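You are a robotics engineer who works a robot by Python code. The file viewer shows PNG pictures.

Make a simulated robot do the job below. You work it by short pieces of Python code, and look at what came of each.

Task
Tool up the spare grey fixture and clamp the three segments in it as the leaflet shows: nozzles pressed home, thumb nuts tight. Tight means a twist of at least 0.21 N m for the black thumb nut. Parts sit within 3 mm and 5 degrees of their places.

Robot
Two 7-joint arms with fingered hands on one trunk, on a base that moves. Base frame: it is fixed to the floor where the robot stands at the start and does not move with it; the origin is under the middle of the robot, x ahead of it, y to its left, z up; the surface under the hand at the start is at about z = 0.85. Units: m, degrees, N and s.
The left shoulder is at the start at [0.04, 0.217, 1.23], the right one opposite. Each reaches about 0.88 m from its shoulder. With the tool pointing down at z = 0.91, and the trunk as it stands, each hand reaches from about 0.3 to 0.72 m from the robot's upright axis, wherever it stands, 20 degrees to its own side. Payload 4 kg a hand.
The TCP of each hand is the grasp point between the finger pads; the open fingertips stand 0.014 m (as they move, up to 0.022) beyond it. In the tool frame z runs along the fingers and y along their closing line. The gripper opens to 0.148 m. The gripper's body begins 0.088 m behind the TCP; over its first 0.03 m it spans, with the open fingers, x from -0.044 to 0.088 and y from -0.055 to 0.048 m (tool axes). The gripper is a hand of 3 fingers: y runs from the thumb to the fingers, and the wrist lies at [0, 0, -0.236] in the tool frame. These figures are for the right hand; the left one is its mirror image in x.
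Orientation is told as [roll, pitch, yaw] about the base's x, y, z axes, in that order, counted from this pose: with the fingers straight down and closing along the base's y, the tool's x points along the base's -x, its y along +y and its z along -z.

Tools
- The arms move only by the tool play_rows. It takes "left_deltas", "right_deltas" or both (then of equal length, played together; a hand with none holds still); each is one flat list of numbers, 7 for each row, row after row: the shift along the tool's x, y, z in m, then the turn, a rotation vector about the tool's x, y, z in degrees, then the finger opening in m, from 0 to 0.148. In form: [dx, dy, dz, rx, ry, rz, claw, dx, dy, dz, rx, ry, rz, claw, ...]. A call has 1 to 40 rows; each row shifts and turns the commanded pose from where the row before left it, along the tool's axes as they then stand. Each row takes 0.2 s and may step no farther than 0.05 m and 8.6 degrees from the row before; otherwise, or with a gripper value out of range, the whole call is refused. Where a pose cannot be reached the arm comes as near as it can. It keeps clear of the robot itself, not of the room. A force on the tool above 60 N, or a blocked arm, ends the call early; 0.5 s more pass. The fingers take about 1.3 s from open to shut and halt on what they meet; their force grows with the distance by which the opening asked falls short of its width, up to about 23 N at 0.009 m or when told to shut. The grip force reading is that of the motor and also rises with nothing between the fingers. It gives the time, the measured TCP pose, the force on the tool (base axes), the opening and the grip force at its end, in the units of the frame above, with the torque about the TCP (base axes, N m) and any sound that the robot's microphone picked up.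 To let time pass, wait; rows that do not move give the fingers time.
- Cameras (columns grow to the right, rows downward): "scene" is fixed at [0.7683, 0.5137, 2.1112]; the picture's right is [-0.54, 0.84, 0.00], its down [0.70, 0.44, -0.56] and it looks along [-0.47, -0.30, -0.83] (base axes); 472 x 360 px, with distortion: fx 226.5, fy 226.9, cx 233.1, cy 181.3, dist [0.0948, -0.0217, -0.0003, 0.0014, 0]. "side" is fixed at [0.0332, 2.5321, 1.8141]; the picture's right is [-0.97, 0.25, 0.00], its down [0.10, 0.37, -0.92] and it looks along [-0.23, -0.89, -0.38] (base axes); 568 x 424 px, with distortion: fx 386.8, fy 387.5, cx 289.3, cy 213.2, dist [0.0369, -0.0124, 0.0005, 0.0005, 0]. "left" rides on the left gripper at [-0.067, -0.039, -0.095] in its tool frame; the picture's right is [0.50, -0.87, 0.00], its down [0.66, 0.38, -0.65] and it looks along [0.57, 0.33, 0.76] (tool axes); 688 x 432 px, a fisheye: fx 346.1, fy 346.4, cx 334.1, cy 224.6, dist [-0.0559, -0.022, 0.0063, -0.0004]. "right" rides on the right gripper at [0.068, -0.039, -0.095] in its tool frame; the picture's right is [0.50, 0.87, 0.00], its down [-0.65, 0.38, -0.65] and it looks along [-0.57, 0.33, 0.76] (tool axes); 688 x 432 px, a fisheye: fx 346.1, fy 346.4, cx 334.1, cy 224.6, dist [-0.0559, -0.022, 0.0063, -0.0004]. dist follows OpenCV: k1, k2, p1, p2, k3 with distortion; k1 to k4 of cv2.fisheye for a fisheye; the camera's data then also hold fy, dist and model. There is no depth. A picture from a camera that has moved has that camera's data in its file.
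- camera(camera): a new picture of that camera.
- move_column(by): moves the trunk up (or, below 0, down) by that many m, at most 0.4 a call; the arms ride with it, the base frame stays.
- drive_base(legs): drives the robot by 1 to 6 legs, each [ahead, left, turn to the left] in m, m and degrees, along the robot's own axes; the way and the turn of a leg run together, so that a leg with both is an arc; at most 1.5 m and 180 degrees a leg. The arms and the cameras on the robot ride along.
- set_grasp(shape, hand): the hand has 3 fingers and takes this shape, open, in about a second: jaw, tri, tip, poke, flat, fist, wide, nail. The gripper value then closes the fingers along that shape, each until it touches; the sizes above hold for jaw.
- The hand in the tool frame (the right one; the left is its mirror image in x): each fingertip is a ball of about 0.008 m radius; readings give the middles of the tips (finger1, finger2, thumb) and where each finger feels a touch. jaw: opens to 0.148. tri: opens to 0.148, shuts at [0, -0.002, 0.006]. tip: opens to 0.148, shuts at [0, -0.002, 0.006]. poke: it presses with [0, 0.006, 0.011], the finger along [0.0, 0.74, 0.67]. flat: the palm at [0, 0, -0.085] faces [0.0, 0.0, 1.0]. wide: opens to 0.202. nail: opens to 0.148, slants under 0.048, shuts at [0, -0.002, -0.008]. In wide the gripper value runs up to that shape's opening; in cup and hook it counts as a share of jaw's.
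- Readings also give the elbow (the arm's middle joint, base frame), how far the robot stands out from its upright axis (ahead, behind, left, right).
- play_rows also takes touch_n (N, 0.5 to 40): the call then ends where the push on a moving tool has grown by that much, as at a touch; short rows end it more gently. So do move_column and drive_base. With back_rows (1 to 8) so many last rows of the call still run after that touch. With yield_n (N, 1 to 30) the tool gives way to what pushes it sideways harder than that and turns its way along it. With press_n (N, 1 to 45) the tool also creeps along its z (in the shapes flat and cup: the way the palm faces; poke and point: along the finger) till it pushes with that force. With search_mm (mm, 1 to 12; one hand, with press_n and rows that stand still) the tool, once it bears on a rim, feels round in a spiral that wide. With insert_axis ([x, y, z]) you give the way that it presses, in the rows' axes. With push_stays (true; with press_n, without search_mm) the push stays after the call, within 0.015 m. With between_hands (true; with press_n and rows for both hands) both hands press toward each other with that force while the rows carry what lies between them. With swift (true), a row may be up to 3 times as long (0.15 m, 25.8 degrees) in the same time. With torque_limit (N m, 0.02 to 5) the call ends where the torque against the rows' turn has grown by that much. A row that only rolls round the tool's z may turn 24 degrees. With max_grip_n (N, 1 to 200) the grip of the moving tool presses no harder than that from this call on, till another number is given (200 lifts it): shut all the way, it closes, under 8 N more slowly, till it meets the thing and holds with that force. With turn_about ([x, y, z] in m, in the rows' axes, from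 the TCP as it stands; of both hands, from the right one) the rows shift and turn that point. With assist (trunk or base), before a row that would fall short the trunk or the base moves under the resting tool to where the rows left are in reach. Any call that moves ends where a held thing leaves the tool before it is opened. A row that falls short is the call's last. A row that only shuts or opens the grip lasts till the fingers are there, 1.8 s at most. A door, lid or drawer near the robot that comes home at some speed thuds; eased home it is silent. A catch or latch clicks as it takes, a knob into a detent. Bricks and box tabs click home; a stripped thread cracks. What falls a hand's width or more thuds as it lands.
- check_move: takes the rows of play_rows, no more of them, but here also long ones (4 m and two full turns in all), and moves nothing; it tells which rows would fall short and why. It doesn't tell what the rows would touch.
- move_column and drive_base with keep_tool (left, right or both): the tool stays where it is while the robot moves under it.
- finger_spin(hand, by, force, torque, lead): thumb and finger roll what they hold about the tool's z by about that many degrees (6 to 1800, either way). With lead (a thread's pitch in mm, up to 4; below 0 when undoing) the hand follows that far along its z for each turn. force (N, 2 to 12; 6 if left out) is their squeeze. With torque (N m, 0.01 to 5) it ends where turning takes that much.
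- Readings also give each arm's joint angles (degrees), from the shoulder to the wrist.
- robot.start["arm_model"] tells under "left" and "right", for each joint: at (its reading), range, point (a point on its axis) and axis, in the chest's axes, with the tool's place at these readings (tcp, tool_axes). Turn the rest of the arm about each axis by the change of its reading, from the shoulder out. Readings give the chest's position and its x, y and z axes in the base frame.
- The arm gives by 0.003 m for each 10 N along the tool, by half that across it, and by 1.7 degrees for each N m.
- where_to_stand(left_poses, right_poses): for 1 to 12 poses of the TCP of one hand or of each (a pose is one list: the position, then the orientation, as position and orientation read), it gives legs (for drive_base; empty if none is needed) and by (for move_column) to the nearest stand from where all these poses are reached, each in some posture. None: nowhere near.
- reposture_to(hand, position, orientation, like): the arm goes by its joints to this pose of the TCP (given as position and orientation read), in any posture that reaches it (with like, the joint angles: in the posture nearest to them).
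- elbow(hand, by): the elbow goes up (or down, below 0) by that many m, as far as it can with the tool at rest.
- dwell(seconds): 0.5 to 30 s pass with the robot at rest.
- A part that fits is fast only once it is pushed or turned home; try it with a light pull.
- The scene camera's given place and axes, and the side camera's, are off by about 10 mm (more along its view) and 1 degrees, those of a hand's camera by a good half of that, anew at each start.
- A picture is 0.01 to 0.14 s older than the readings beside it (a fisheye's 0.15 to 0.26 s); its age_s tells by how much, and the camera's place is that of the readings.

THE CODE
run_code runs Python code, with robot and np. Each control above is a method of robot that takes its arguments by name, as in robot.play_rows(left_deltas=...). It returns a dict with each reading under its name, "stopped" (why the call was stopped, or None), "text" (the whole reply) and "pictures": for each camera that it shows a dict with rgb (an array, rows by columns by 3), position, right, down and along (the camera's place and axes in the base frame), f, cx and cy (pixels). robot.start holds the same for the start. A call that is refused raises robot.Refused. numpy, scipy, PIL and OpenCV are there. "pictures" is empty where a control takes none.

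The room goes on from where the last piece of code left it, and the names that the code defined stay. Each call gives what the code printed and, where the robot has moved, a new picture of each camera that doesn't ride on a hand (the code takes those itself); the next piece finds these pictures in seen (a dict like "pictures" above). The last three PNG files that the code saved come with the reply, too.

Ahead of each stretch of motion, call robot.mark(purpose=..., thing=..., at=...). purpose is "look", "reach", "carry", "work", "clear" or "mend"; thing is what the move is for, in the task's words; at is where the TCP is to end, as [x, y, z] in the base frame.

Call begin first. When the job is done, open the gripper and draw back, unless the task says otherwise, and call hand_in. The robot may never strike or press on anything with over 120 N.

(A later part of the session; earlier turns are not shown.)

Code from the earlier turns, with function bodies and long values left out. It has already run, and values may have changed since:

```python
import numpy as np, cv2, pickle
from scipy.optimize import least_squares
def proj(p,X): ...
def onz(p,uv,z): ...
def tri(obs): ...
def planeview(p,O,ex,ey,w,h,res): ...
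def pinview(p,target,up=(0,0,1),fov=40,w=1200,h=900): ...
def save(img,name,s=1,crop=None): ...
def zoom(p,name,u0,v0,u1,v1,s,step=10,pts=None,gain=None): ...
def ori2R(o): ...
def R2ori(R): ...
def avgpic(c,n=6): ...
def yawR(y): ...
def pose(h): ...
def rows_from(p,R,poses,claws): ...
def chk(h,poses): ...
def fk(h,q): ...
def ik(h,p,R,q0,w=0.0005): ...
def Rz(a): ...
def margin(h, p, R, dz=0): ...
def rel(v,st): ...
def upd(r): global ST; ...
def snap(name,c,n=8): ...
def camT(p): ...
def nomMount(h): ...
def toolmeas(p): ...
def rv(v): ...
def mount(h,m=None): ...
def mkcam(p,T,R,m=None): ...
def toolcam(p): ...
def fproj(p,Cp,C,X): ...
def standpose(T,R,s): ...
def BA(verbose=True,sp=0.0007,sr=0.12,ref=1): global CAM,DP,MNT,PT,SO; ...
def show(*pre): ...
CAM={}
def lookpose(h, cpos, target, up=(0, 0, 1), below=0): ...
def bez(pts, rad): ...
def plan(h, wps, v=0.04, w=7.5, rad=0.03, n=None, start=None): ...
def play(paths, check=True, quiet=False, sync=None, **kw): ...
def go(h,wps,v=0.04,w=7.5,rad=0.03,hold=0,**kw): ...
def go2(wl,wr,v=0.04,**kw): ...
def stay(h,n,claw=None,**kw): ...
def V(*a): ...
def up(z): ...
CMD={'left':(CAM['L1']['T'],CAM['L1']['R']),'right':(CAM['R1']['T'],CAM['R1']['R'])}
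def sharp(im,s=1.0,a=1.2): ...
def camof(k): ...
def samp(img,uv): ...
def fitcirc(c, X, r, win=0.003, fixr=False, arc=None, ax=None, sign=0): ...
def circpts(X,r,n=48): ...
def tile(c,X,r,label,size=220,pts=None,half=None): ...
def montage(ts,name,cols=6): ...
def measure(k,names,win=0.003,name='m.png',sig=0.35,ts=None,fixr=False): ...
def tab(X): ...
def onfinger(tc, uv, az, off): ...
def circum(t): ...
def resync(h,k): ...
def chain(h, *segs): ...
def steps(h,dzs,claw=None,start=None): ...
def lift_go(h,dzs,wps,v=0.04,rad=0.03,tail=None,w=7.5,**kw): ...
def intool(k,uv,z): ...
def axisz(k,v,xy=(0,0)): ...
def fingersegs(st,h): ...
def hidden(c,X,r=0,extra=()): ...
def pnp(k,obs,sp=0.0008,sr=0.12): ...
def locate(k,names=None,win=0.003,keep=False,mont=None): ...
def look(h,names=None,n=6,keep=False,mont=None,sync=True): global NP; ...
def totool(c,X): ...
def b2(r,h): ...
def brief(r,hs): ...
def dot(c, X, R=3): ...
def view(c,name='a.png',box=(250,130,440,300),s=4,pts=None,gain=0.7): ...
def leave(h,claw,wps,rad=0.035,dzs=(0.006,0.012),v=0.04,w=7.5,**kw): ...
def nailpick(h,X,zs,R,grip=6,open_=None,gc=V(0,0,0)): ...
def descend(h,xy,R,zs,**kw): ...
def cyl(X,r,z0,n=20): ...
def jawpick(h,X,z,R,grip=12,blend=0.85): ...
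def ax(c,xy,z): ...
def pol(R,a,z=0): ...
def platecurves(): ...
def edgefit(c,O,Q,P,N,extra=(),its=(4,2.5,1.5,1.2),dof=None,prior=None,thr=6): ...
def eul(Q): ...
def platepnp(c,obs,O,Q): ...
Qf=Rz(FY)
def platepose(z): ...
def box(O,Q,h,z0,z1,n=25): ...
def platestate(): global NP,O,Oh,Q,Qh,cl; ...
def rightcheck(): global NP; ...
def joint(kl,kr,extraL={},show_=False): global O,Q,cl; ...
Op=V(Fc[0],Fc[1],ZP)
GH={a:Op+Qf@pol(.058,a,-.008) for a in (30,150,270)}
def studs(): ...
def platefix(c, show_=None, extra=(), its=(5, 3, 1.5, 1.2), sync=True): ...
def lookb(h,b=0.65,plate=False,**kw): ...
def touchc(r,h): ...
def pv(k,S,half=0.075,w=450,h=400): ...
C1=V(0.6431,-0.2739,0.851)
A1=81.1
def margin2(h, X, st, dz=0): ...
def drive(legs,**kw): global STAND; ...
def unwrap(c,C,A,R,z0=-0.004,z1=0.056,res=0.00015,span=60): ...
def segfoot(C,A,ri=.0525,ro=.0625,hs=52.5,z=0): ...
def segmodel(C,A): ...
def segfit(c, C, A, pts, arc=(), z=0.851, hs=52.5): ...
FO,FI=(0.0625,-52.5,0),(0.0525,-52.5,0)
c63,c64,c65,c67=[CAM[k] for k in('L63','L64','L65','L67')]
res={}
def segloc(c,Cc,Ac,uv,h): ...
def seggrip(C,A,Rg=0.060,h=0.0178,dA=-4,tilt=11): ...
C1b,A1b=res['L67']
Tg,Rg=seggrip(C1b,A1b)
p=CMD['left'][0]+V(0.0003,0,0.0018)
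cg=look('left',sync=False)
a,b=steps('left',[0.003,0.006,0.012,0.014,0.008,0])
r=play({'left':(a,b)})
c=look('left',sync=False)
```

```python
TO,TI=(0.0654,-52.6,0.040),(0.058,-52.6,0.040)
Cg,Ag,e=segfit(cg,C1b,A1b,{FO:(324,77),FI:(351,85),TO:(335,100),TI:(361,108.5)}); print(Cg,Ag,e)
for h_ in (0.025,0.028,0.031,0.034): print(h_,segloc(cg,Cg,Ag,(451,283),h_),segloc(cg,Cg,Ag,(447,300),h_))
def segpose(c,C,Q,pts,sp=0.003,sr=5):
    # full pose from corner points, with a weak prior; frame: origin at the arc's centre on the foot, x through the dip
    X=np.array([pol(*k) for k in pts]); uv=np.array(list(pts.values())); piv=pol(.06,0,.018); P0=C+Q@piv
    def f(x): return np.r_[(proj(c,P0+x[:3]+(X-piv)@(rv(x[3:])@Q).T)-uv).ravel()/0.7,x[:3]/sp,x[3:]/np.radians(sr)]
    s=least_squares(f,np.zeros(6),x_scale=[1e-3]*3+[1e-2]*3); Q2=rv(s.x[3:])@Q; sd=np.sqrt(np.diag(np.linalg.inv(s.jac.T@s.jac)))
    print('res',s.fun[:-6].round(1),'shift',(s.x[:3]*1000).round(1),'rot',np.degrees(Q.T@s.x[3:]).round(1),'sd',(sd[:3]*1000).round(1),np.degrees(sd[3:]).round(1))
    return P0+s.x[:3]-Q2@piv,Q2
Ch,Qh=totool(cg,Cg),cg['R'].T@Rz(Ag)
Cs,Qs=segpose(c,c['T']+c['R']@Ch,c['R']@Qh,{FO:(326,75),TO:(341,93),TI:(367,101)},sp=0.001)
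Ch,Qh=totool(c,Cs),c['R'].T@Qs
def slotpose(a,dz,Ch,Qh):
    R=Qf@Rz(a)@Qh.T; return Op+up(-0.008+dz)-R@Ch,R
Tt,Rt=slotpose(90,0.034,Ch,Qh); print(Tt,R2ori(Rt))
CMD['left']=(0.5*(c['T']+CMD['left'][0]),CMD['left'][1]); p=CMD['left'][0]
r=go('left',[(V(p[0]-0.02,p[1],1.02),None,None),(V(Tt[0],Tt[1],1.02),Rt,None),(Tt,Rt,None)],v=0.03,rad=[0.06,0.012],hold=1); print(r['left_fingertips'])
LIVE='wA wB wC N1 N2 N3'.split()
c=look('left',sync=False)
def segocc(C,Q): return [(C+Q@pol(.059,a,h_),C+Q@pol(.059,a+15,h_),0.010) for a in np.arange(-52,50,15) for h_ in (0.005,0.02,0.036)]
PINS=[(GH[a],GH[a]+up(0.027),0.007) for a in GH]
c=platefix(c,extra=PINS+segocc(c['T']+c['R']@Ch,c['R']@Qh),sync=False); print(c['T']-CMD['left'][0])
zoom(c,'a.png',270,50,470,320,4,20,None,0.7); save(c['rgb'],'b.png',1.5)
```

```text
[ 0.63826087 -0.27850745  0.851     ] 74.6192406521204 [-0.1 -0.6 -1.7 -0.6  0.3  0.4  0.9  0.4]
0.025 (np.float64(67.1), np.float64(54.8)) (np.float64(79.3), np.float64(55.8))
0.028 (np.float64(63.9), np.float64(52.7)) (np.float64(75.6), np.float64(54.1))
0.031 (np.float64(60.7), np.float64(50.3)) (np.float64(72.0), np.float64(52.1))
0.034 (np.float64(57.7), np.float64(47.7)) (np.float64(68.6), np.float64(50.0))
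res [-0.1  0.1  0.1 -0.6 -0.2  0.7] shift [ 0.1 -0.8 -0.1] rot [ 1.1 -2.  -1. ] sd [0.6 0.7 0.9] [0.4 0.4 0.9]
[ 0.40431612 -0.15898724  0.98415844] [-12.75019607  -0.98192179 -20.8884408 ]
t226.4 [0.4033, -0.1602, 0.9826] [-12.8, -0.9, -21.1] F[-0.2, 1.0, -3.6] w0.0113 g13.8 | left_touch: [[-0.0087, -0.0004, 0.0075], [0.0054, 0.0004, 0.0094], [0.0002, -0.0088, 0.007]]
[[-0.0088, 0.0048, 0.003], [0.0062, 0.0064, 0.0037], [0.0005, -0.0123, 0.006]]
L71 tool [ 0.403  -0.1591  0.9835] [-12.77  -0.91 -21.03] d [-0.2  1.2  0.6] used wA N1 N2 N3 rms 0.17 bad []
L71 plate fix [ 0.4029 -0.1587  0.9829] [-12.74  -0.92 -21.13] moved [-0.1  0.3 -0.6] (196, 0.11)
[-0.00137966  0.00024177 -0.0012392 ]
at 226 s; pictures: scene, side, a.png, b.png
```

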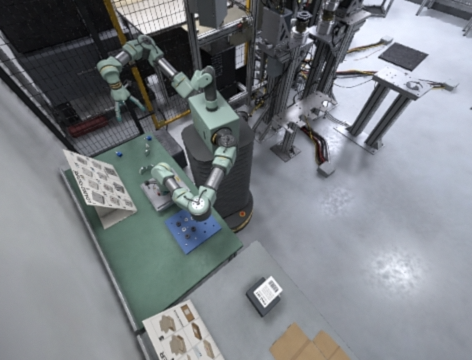

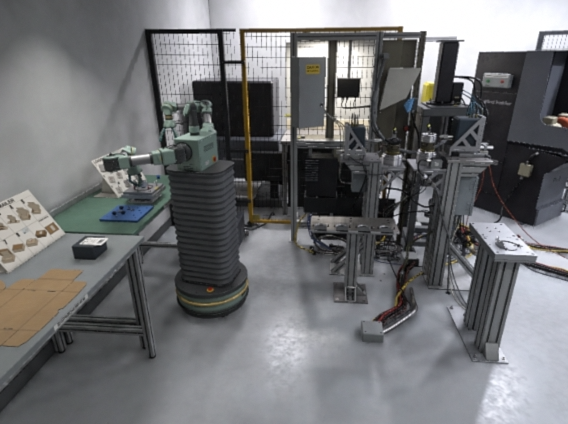

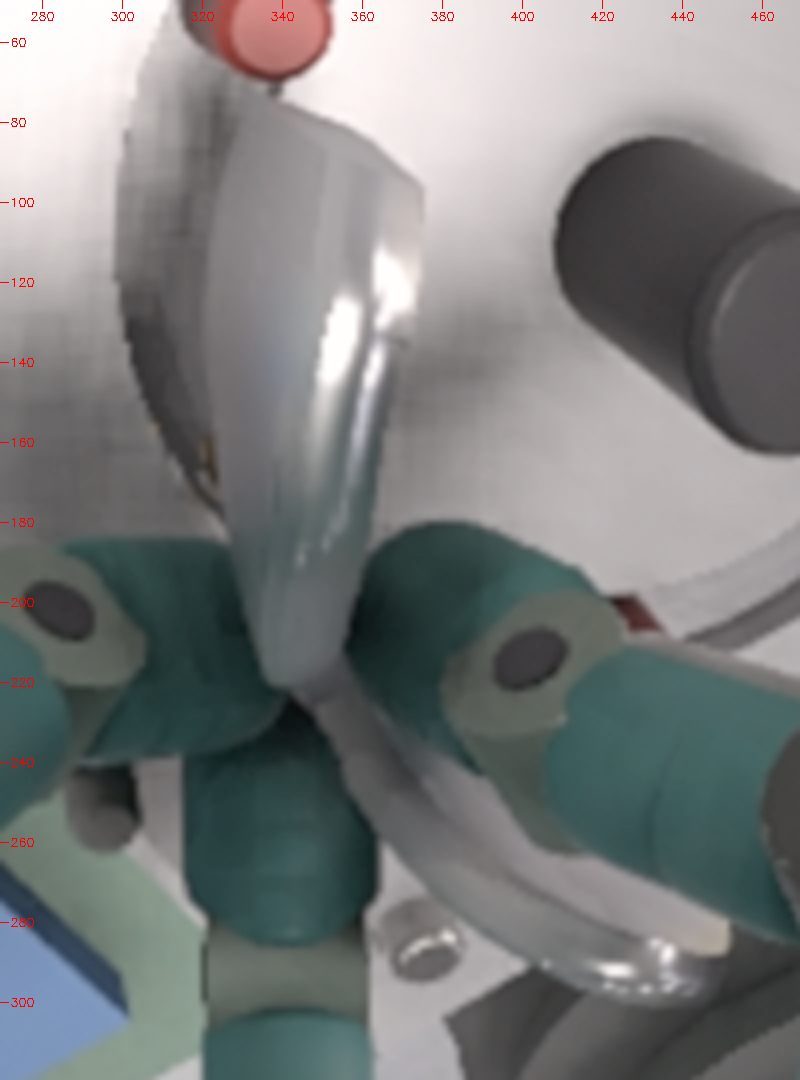

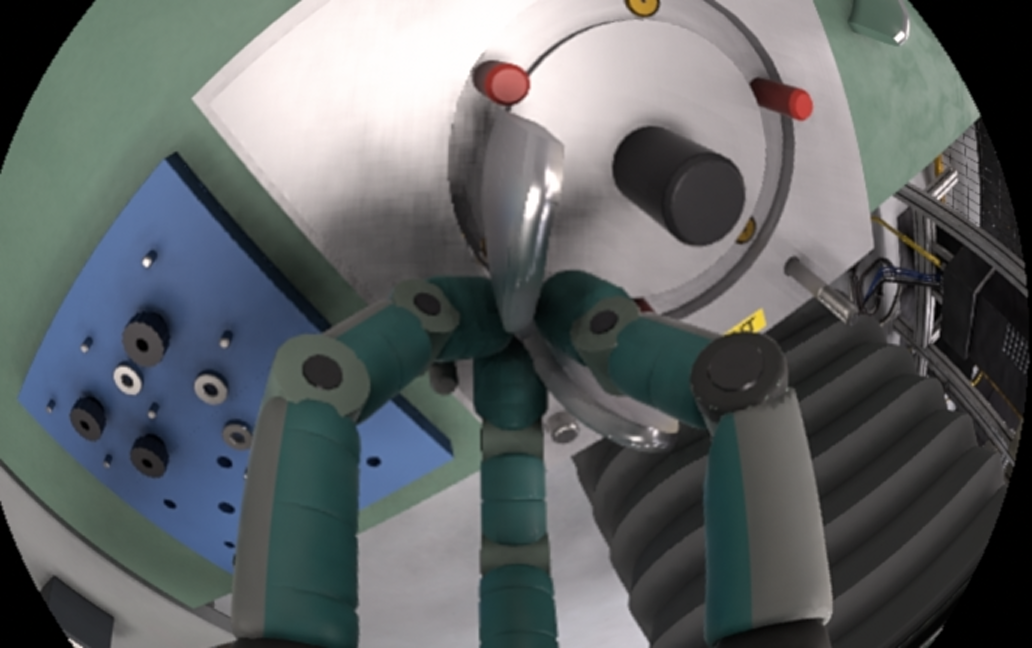

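```python
ch=c
ims=[]
for x in (cg,CAM['L70'],ch):
    ims.append(np.vstack([zoom(x,None,315,62,385,117,6,10,None,0.8),zoom(x,None,400,265,470,320,6,10,None,0.7)]))
montage(ims,'a.png')
```

```text
at 226 s; pictures: a.png
```

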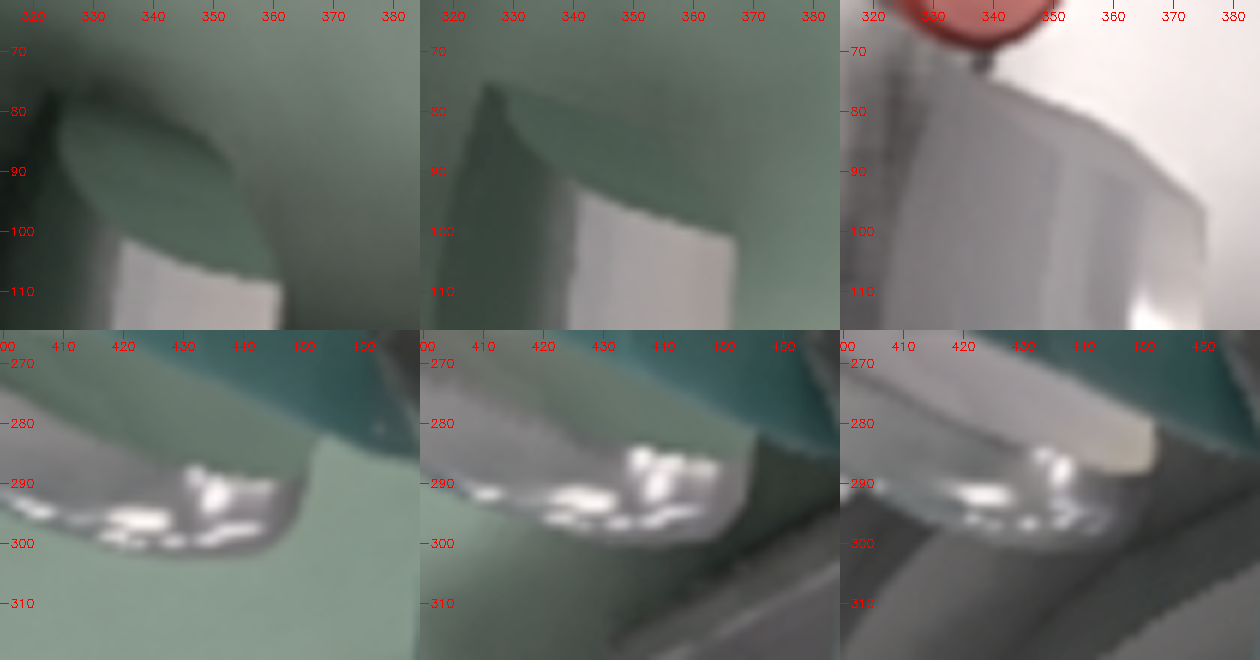

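```python
import glob, inspect, time
import types
src=''.join(open(f).read() for f in glob.glob('lib*.py'))
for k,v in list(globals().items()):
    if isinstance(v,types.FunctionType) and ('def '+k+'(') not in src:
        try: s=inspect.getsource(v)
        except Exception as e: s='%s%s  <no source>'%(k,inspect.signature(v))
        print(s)
print(FO,FI,TO,TI,Cg,Ag,Ch,R2ori(Qh) if Qh.shape==(3,3) else Qh)
```

```text
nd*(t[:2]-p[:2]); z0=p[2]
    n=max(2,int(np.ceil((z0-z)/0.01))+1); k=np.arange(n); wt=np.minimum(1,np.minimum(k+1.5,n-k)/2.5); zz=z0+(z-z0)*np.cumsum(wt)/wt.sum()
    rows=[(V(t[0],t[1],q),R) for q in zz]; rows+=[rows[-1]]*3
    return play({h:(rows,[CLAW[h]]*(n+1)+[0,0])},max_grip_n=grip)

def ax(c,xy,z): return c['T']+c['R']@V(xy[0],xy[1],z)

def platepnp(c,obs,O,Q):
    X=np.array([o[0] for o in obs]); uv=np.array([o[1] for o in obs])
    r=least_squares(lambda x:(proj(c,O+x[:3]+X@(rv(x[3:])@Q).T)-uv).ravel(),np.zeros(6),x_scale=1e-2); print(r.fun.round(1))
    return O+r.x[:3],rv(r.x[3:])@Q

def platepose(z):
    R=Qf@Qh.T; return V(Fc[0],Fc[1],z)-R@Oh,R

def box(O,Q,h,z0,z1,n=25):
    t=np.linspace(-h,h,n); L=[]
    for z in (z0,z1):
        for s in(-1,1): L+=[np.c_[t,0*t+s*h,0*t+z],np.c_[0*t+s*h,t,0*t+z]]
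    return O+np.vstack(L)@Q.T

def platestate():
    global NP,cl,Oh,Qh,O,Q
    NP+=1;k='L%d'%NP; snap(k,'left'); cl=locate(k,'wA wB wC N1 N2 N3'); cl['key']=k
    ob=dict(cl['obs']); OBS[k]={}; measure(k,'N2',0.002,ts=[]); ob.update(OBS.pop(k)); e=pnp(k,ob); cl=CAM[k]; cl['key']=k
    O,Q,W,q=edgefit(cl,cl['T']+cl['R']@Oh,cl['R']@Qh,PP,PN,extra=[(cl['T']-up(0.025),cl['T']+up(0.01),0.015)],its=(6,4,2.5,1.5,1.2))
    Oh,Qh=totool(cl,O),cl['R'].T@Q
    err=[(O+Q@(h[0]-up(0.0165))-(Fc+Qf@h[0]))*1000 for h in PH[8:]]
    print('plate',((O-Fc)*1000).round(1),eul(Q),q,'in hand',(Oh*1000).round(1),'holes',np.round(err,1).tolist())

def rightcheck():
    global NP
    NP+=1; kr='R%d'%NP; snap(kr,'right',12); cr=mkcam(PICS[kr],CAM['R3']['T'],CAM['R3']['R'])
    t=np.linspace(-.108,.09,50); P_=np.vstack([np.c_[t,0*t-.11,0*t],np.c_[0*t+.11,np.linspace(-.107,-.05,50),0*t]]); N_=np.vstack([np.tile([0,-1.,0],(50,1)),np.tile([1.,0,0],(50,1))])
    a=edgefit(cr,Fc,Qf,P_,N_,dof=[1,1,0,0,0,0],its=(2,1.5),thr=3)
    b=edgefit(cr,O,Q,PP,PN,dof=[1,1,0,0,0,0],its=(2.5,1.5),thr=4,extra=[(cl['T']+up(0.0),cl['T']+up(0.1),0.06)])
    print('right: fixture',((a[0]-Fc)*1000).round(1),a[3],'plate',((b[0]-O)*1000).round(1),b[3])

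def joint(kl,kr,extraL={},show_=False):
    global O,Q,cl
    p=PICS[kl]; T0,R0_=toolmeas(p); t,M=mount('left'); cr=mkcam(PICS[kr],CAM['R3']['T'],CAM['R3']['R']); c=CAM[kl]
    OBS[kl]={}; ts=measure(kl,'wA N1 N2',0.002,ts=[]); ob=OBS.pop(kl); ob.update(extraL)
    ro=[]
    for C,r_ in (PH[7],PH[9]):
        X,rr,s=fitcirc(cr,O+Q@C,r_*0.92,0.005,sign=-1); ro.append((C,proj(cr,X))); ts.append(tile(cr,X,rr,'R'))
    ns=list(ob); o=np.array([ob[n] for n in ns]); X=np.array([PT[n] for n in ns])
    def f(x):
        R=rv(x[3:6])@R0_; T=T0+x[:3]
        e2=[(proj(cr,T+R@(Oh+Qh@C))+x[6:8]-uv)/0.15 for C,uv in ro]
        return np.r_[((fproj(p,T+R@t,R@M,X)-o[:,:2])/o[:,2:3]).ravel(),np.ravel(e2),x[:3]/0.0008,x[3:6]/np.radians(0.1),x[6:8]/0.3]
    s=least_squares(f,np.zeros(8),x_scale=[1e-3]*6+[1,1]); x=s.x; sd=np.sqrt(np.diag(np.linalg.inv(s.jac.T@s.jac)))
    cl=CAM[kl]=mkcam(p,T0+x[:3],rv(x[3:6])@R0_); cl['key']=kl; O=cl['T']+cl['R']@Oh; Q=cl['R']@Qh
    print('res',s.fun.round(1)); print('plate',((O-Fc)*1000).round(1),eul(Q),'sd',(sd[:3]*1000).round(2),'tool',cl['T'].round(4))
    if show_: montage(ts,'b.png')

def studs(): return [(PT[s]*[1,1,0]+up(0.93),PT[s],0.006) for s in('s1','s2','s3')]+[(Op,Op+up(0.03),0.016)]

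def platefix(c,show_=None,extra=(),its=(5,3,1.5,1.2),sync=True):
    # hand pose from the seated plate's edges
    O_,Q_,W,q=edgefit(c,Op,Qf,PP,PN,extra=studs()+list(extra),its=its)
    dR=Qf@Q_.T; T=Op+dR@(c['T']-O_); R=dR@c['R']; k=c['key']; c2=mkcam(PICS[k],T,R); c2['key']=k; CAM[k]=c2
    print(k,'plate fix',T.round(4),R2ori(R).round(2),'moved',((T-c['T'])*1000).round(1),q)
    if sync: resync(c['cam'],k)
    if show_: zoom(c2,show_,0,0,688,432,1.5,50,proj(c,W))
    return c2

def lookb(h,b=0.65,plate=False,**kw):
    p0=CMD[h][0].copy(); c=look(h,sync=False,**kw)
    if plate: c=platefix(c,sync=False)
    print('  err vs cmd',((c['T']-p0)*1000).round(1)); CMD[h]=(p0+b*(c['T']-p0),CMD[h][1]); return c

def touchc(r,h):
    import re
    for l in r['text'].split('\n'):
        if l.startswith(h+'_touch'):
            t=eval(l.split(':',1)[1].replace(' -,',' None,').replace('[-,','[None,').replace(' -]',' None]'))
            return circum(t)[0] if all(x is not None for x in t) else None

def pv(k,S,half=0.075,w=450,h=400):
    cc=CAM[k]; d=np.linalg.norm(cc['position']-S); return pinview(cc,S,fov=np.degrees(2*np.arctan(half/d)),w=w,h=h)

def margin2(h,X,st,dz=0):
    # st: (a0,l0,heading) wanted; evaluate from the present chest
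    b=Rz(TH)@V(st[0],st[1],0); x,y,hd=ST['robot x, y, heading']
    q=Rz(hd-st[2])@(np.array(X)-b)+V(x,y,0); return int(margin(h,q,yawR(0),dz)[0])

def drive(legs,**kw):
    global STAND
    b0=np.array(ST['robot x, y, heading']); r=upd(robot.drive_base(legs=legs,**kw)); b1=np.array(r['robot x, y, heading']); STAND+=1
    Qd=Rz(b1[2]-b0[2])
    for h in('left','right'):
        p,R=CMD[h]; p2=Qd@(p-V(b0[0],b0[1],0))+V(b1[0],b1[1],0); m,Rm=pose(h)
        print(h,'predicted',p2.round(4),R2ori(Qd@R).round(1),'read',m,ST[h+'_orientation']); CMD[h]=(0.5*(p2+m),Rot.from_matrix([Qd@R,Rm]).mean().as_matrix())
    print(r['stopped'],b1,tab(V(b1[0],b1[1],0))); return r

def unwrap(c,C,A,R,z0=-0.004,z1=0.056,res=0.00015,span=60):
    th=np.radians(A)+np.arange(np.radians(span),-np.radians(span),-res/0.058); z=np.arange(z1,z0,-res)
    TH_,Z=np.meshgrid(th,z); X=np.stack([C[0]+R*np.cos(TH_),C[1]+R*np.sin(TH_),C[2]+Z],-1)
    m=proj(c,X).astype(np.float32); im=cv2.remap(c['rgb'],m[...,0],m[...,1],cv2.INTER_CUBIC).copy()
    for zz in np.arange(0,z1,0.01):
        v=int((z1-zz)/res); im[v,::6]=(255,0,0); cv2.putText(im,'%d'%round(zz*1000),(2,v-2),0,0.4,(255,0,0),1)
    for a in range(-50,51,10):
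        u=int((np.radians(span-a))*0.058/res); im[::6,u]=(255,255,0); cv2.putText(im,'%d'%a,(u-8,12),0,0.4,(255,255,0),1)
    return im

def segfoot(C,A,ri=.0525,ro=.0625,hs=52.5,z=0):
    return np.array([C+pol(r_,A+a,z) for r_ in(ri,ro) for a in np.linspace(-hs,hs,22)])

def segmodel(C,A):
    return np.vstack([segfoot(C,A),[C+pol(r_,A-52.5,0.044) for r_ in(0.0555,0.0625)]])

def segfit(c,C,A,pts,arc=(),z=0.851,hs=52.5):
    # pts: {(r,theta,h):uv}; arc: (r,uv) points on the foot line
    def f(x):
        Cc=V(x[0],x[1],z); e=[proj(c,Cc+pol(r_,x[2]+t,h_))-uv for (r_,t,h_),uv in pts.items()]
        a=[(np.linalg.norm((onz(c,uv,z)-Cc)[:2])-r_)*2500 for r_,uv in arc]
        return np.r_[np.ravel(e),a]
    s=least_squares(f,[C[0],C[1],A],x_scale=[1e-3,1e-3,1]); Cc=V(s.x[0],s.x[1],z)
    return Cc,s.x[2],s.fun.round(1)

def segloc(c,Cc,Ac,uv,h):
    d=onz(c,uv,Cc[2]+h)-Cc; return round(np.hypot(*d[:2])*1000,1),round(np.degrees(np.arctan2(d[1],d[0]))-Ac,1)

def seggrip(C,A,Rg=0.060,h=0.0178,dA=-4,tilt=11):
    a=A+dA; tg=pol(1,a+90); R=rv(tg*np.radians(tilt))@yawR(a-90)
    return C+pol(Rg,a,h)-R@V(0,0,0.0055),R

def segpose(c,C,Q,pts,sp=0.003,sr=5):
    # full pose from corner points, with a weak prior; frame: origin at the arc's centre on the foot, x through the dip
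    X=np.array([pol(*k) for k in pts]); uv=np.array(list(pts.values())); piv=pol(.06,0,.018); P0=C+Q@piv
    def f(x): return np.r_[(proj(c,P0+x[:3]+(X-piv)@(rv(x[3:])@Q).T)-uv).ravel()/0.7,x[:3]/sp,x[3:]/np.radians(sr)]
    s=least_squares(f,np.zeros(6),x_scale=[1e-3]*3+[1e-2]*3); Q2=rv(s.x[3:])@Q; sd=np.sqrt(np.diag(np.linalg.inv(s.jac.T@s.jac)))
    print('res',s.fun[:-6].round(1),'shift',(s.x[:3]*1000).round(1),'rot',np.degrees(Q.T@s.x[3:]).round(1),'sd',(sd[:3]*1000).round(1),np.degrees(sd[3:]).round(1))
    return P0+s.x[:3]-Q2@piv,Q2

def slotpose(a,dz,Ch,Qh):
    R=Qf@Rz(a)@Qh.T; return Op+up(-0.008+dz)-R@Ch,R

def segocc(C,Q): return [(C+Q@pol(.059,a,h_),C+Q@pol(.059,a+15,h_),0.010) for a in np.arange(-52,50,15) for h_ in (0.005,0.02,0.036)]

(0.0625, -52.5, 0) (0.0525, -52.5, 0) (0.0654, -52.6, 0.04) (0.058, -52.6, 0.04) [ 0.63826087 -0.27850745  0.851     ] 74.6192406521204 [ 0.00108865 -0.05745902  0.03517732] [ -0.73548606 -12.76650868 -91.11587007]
at 226 s; pictures: none, as the robot has not moved
```

```python
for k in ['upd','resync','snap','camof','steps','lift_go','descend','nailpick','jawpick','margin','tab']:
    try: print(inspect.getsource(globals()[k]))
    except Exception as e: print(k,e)
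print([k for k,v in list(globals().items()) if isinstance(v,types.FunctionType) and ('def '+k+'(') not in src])
Cw=ch['T']+ch['R']@Ch; Qw=ch['R']@Qh
print(Cw,eul(Qw))
zoom(ch,'a.png',0,0,688,432,2,50,proj(ch,[Cw+Qw@pol(*k) for k in (FO,FI,TO,TI)]),0.7)
zoom(cg,'b.png',0,0,688,432,2,50,proj(cg,segfoot(Cg,Ag)),0.7)
```

```text
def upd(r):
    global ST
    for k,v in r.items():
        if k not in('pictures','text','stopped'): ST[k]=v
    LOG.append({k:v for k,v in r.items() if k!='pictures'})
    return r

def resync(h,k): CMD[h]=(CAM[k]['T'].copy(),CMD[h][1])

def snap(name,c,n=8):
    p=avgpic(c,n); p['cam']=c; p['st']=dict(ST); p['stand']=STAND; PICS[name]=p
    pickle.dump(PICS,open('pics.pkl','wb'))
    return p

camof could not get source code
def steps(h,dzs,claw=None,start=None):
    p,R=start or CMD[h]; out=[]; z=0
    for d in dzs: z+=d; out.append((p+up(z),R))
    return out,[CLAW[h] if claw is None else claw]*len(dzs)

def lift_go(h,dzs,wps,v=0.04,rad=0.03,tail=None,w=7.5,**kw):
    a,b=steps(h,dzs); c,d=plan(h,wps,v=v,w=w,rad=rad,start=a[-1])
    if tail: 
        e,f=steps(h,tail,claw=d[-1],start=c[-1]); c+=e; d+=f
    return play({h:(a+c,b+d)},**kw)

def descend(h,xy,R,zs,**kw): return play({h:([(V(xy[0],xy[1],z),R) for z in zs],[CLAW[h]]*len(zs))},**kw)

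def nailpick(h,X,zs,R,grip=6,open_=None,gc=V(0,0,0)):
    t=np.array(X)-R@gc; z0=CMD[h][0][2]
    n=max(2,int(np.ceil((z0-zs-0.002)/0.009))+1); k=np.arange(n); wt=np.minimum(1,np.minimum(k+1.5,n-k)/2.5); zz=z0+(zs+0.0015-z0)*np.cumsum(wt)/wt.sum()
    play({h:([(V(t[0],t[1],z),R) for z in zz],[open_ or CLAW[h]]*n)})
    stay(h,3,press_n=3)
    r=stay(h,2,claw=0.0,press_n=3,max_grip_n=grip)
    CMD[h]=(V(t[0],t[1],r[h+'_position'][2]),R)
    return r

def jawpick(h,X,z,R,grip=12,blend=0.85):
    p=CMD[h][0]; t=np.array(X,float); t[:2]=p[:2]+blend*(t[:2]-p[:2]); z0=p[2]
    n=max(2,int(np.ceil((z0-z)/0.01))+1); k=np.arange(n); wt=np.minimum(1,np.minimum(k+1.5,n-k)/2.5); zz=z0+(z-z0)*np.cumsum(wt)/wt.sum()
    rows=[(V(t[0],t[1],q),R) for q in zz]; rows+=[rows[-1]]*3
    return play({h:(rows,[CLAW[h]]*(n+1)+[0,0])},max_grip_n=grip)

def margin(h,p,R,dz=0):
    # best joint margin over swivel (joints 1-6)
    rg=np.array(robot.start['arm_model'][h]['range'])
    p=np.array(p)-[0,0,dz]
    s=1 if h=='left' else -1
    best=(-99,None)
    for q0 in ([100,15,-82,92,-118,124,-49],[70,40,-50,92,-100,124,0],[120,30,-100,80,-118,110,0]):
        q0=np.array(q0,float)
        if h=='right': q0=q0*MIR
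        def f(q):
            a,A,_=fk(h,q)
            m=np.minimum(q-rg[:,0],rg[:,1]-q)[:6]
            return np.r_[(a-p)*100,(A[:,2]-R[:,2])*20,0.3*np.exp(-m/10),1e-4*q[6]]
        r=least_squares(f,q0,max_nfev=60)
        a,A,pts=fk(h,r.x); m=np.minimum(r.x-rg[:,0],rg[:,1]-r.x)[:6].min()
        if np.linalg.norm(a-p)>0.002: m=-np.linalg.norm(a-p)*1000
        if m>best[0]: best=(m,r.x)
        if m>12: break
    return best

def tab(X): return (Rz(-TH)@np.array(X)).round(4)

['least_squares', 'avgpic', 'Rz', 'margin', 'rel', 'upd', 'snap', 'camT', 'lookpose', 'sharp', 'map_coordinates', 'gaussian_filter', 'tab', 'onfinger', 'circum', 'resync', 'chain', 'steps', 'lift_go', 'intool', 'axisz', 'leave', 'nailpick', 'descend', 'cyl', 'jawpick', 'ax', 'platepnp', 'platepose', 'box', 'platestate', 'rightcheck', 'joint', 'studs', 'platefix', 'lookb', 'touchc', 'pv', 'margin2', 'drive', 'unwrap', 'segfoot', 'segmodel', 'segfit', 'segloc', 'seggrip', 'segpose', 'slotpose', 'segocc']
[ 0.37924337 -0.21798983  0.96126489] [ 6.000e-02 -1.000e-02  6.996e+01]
at 226 s; pictures: a.png, b.png
```

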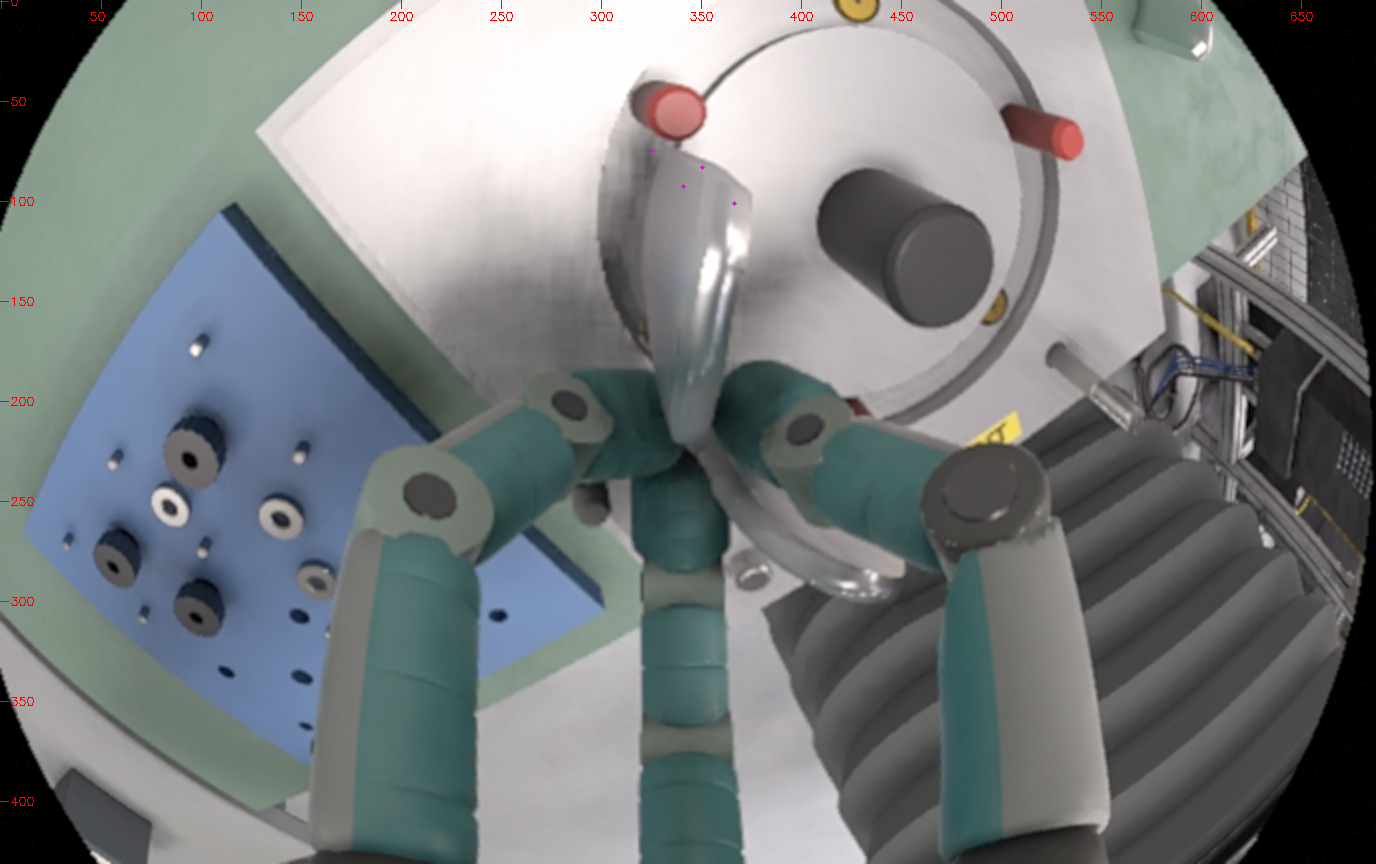

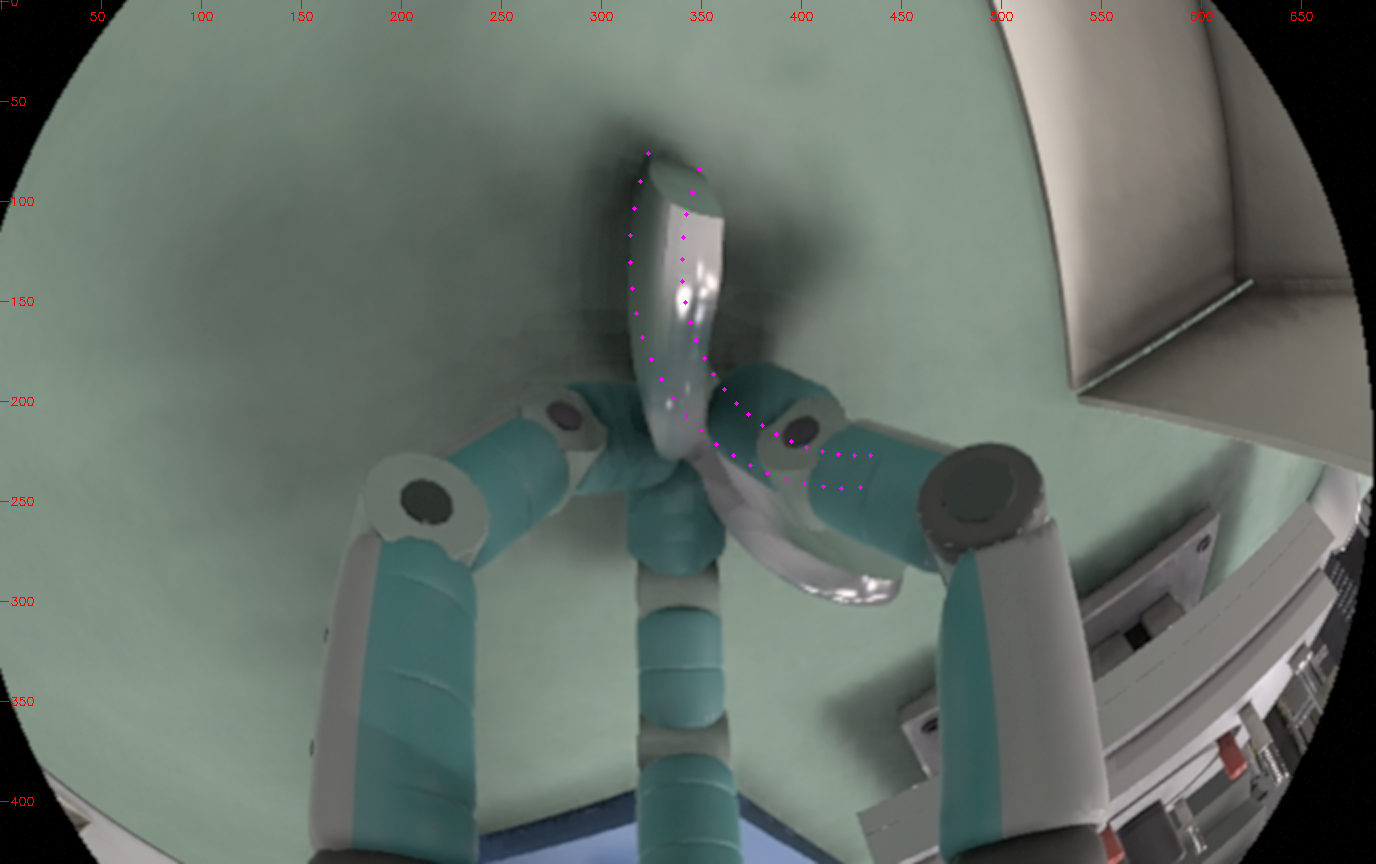

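```python
print([segloc(cg,Cg,Ag,(450,289),h) for h in (0.028,0.031,0.034,0.037)])
print('valley',[segloc(cg,Cg,Ag,(341,230),h) for h in (0.023,0.026,0.03)])
print(proj(cg,[Cg+Rz(Ag)@pol(*k) for k in (FO,FI,TO,TI)]).round(1))
a=zoom(ch,None,300,55,400,125,7,10,None,0.9); b=zoom(ch,None,380,250,480,320,7,10,None,0.9)
a2=zoom(cg,None,300,55,400,125,7,10,None,0.7); b2_=zoom(cg,None,380,250,480,320,7,10,None,0.7)
save(np.vstack([np.hstack([a,b]),np.hstack([a2,b2_])]),'a.png')
```

```text
[(np.float64(67.9), np.float64(53.4)), (np.float64(64.6), np.float64(51.2)), (np.float64(61.4), np.float64(48.8)), (np.float64(58.3), np.float64(46.1))]
valley [(np.float64(64.2), np.float64(-3.9)), (np.float64(63.6), np.float64(-5.9)), (np.float64(63.0), np.float64(-8.6))]
[[323.9  76.4]
 [349.3  84.4]
 [335.3 100.4]
 [361.9 108.9]]
at 226 s; pictures: a.png
```

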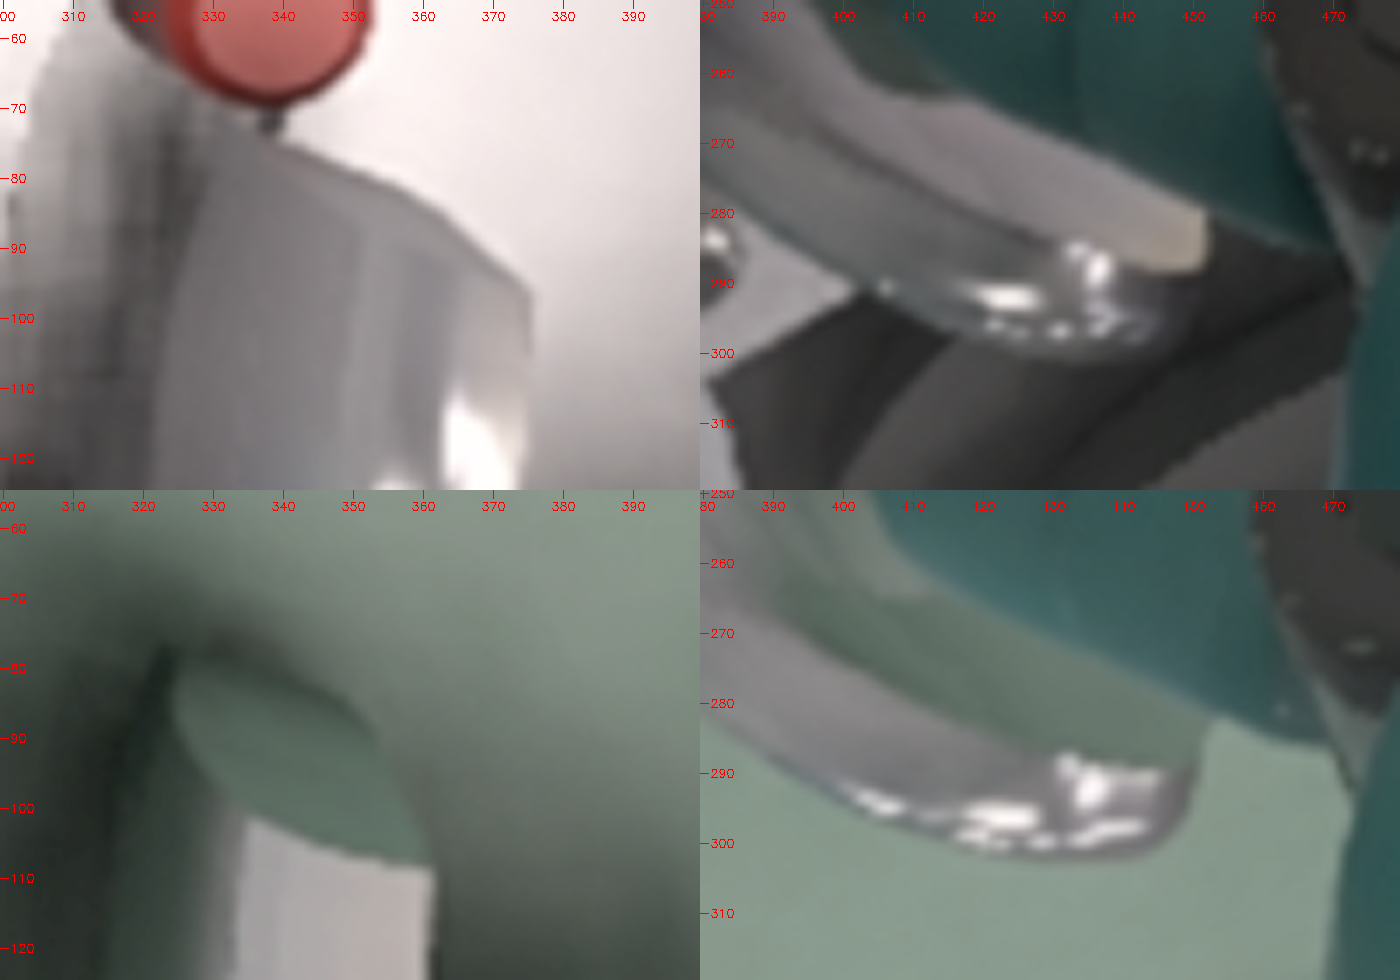

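```python
def p3(c,Cc,Ac,uv,h):
    d=onz(c,uv,Cc[2]+h)-Cc; return (float(np.hypot(*d[:2])),float(np.degrees(np.arctan2(d[1],d[0]))-Ac),h)
kFO=p3(cg,Cg,Ag,(324,77),0); kFI=p3(cg,Cg,Ag,(351,85),0); kTO=p3(cg,Cg,Ag,(335,100),.04); kTI=p3(cg,Cg,Ag,(361,108.5),.04)
for hh in (0.031,0.035):
  kFC=p3(cg,Cg,Ag,(450,289),hh); kV=p3(cg,Cg,Ag,(341,230),0.026)
  for pts in ({kFO:(331,72),kFI:(358,82),kTO:(351,87),kTI:(375.5,96.5),kFC:(451.5,288),kV:(344,223)},{kFI:(358,81.5),kTO:(351,87),kTI:(375.5,96.5),kFC:(451.5,288),kV:(343,222)}):
    C_,Q_=segpose(ch,Cw,Qw,pts)
    print(((C_-Op)*1000).round(1),eul(Qf.T@Q_), 'foot mid',((Qf.T@(C_+Q_@pol(.0575,0)-Op))*1000).round(1),'ends',[((Qf.T@(C_+Q_@pol(.0575,a)-Op))*1000).round(1) for a in(-52.5,52.5)])
print([ (Qf.T@(GH[k]-Op)*1000).round(1) for k in GH])
```

```text
res [ 0.9  0.3 -0.7 -0.9 -0.5 -0.5 -0.5  0.  -1.7 -0.   2.4  1.2] shift [ 0.  -1.4 -0.1] rot [-0.2 -0.6 -1.6] sd [0.2 0.1 0.4] [0.3 0.3 0.2]
[-3.  -0.3 24.1] [-0.15 -0.6  88.17] foot mid [-0.9 56.2 24.7] ends [array([44. , 32.2, 24.6]), array([-47.2,  35.1,  24.3])]
res [ 0.3 -0.7 -0.6 -0.7 -0.7 -0.1 -2.5 -0.1  3.4  1.6] shift [ 0.  -1.4 -0.5] rot [-0.2 -0.1 -1.8] sd [0.3 0.2 0.5] [0.4 0.3 0.2]
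[-3.3 -0.4 24.2] [-0.12 -0.12 88.  ] foot mid [-0.9 56.  24.3] ends [array([43.9, 31.9, 24.3]), array([-47.3,  35.1,  24.1])]
res [ 1.   0.3 -0.6 -0.8 -0.4 -0.6 -0.4  0.  -1.4 -0.3  1.8  1.4] shift [ 0.2 -1.3  0. ] rot [-0.2 -0.6 -1.8] sd [0.2 0.1 0.4] [0.3 0.3 0.2]
[-3.1 -0.1 24.2] [-0.12 -0.6  87.96] foot mid [-0.8 56.3 24.8] ends [array([43.9, 32.2, 24.6]), array([-47.2,  35.5,  24.4])]
res [ 0.4 -0.5 -0.5 -0.8 -0.6 -0.1 -2.2 -0.4  2.9  1.8] shift [ 0.2 -1.3 -0.4] rot [-0.1 -0.1 -2. ] sd [0.3 0.2 0.5] [0.4 0.3 0.2]
[-3.3 -0.2 24.3] [-8.00e-02 -1.20e-01  8.78e+01] foot mid [-0.9 56.1 24.4] ends [array([43.9, 31.9, 24.4]), array([-47.3,  35.4,  24.3])]
[array([50.2, 29. , -8. ]), array([-50.2,  29. ,  -8. ]), array([ -0., -58.,  -8.])]
at 226 s; pictures: none, as the robot has not moved
```

```python
kFC=p3(cg,Cg,Ag,(450,289),0.033)
C_,Q_=segpose(ch,Cw,Qw,{kFO:(331,72),kFI:(358,82),kTO:(351,87),kTI:(375.5,96.5),kFC:(451.5,288),kV:(344,223)})
Ch,Qh=totool(ch,C_),ch['R'].T@Q_
T1,R1=slotpose(90,0.0305,Ch,Qh); T1=T1+Qf@V(0,0.0003,0)
print(T1.round(4),R2ori(R1).round(2),'now',ch['T'].round(4),R2ori(ch['R']).round(2),'cmd',CMD['left'][0].round(4),R2ori(CMD['left'][1]).round(2))
p0=CMD['left'][0].copy(); CMD['left']=(p0+0.7*(ch['T']-p0),CMD['left'][1])
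robot.mark(purpose='carry',thing='segment 1',at=[float(x) for x in T1-up(0.0305)])
r=play({'left':([(T1-up(d),R1) for d in (0,0.002,0.006,0.011,0.015,0.018)],[0]*6)},touch_n=4)
c=look('left',sync=False); OC=segocc(c['T']+c['R']@Ch,c['R']@Qh); c=platefix(c,extra=OC,sync=False); ch2=c
print(((c['T']-CMD['left'][0])*1000).round(1))
Cw=c['T']+c['R']@Ch; Qw=c['R']@Qh
zoom(c,'a.png',200,0,560,330,3.5,20,proj(c,[Cw+Qw@pol(*k) for k in (kFO,kFI,kTO,kTI,kFC,kV)]),0.8)
```

```text
res [ 1.   0.3 -0.7 -0.9 -0.4 -0.6 -0.5  0.  -1.6 -0.2  2.1  1.3] shift [ 0.1 -1.3 -0. ] rot [-0.2 -0.6 -1.7] sd [0.2 0.1 0.4] [0.3 0.3 0.2]
[ 0.4042 -0.1573  0.9806] [-13.34  -0.78 -19.19] now [ 0.4029 -0.1587  0.9829] [-12.74  -0.92 -21.13] cmd [ 0.4043 -0.159   0.9842] [-12.75  -0.98 -20.89]
t228.0 [0.4058, -0.1575, 0.9626] [-13.3, -0.8, -19.2] F[0.0, 0.8, -4.1] w0.0113 g14.4 | left_touch: [[-0.008, 0.0003, 0.007], [0.0053, -0.0004, 0.0089], [0.0002, -0.0095, 0.0068]]
L72 tool [ 0.4052 -0.1566  0.9631] [-13.33  -0.87 -19.18] d [0.  0.9 0.8] used wA N1 N2 N3 rms 0.14 bad []
L72 plate fix [ 0.405  -0.1567  0.9635] [-13.35  -0.88 -19.35] moved [-0.2 -0.1  0.4] (195, 0.18)
[0.8 0.6 0.9]
at 228 s; pictures: scene, side, a.png
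```

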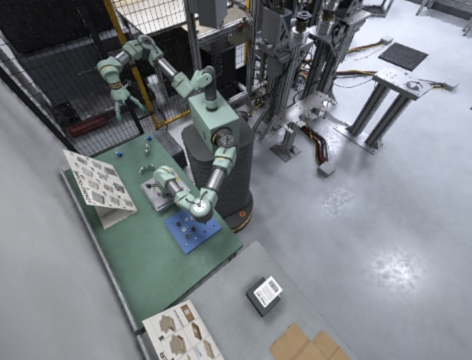

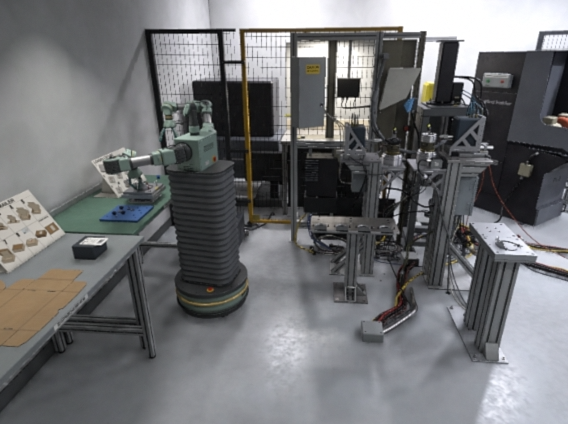

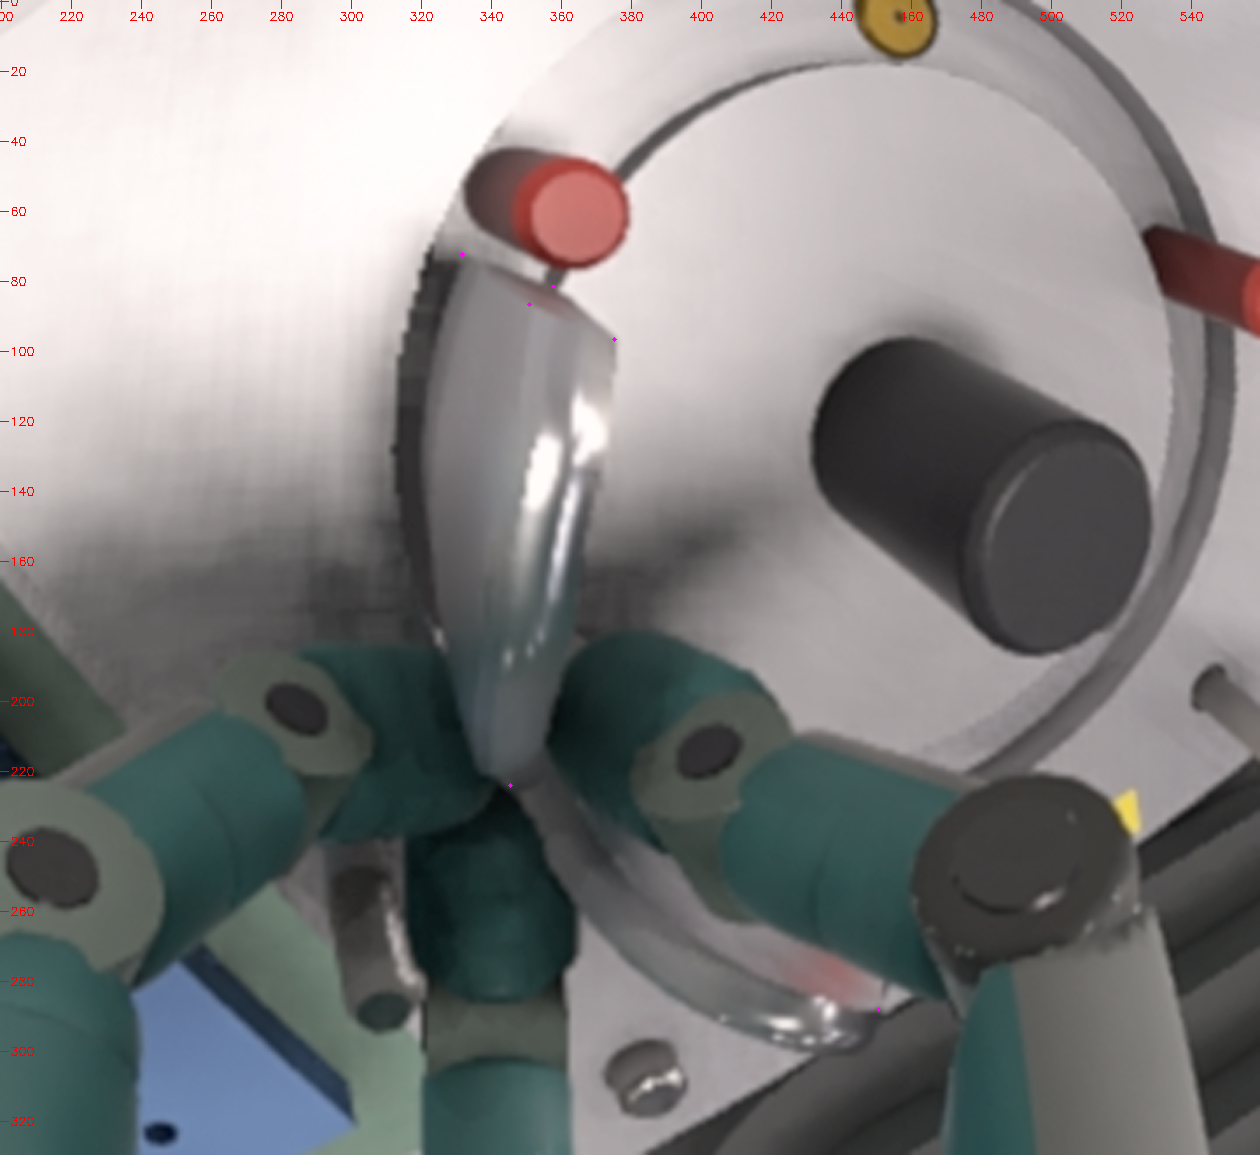

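```python
print((Qf.T@(Cw-Op)*1000).round(1),eul(Qf.T@Qw))
p0,R1=CMD['left']; d=V(-0.0006,-0.0003,0)
r=play({'left':([(p0+d-up(z),R1) for z in (0.003,0.007,0.010,0.012,0.0135,0.015,0.016)],[0]*7)},touch_n=3.5)
r=stay('left',2)
c=look('left',sync=False); OC=segocc(c['T']+c['R']@Ch,c['R']@Qh); c=platefix(c,extra=OC,sync=False); ch3=c
Cw=c['T']+c['R']@Ch; Qw=c['R']@Qh; print((Qf.T@(Cw-Op)*1000).round(1),eul(Qf.T@Qw))
zoom(c,'a.png',200,0,560,330,3.5,20,proj(c,[Cw+Qw@pol(*k) for k in (kFO,kFI,kTO,kTI,kFC,kV)]),0.8)
```

```text
[0.4 1.1 5.4] [-1.000e-01  1.000e-02  8.984e+01]
t229.6 [0.4056, -0.1581, 0.9516] [-13.3, -0.8, -19.2] F[-0.1, -0.5, -2.0] w0.0113 g13.9 STOP stopped in row 6 (left hand): the force on the tool changed by as much as was asked; the commanded pose now li | left_touch: [[-0.0091, -0.0003, 0.0078], [0.0052, -0.0003, 0.009], [-0.0001, -0.0089, 0.0074]]
t230.0 [0.4055, -0.1581, 0.9516] [-13.4, -0.9, -19.4] F[0.18, 0.26, -1.7] w0.0113 g14.0 | left_touch: [[-0.0087, -0.0001, 0.0089], [0.005, 0.0, 0.0085], [0.0005, -0.0085, 0.0068]]
L73 tool [ 0.4046 -0.1574  0.9523] [-13.4   -0.87 -19.28] d [-0.1  0.3  0.3] used wA N1 N2 N3 rms 0.11 bad []
L73 plate fix [ 0.4046 -0.1577  0.9524] [-13.37  -0.9  -19.38] moved [-0.  -0.3  0.1] (191, 0.18)
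[ 0.4  0.  -5.7] [-1.300e-01  3.000e-02  8.982e+01]
at 230 s; pictures: scene, side, a.png
```

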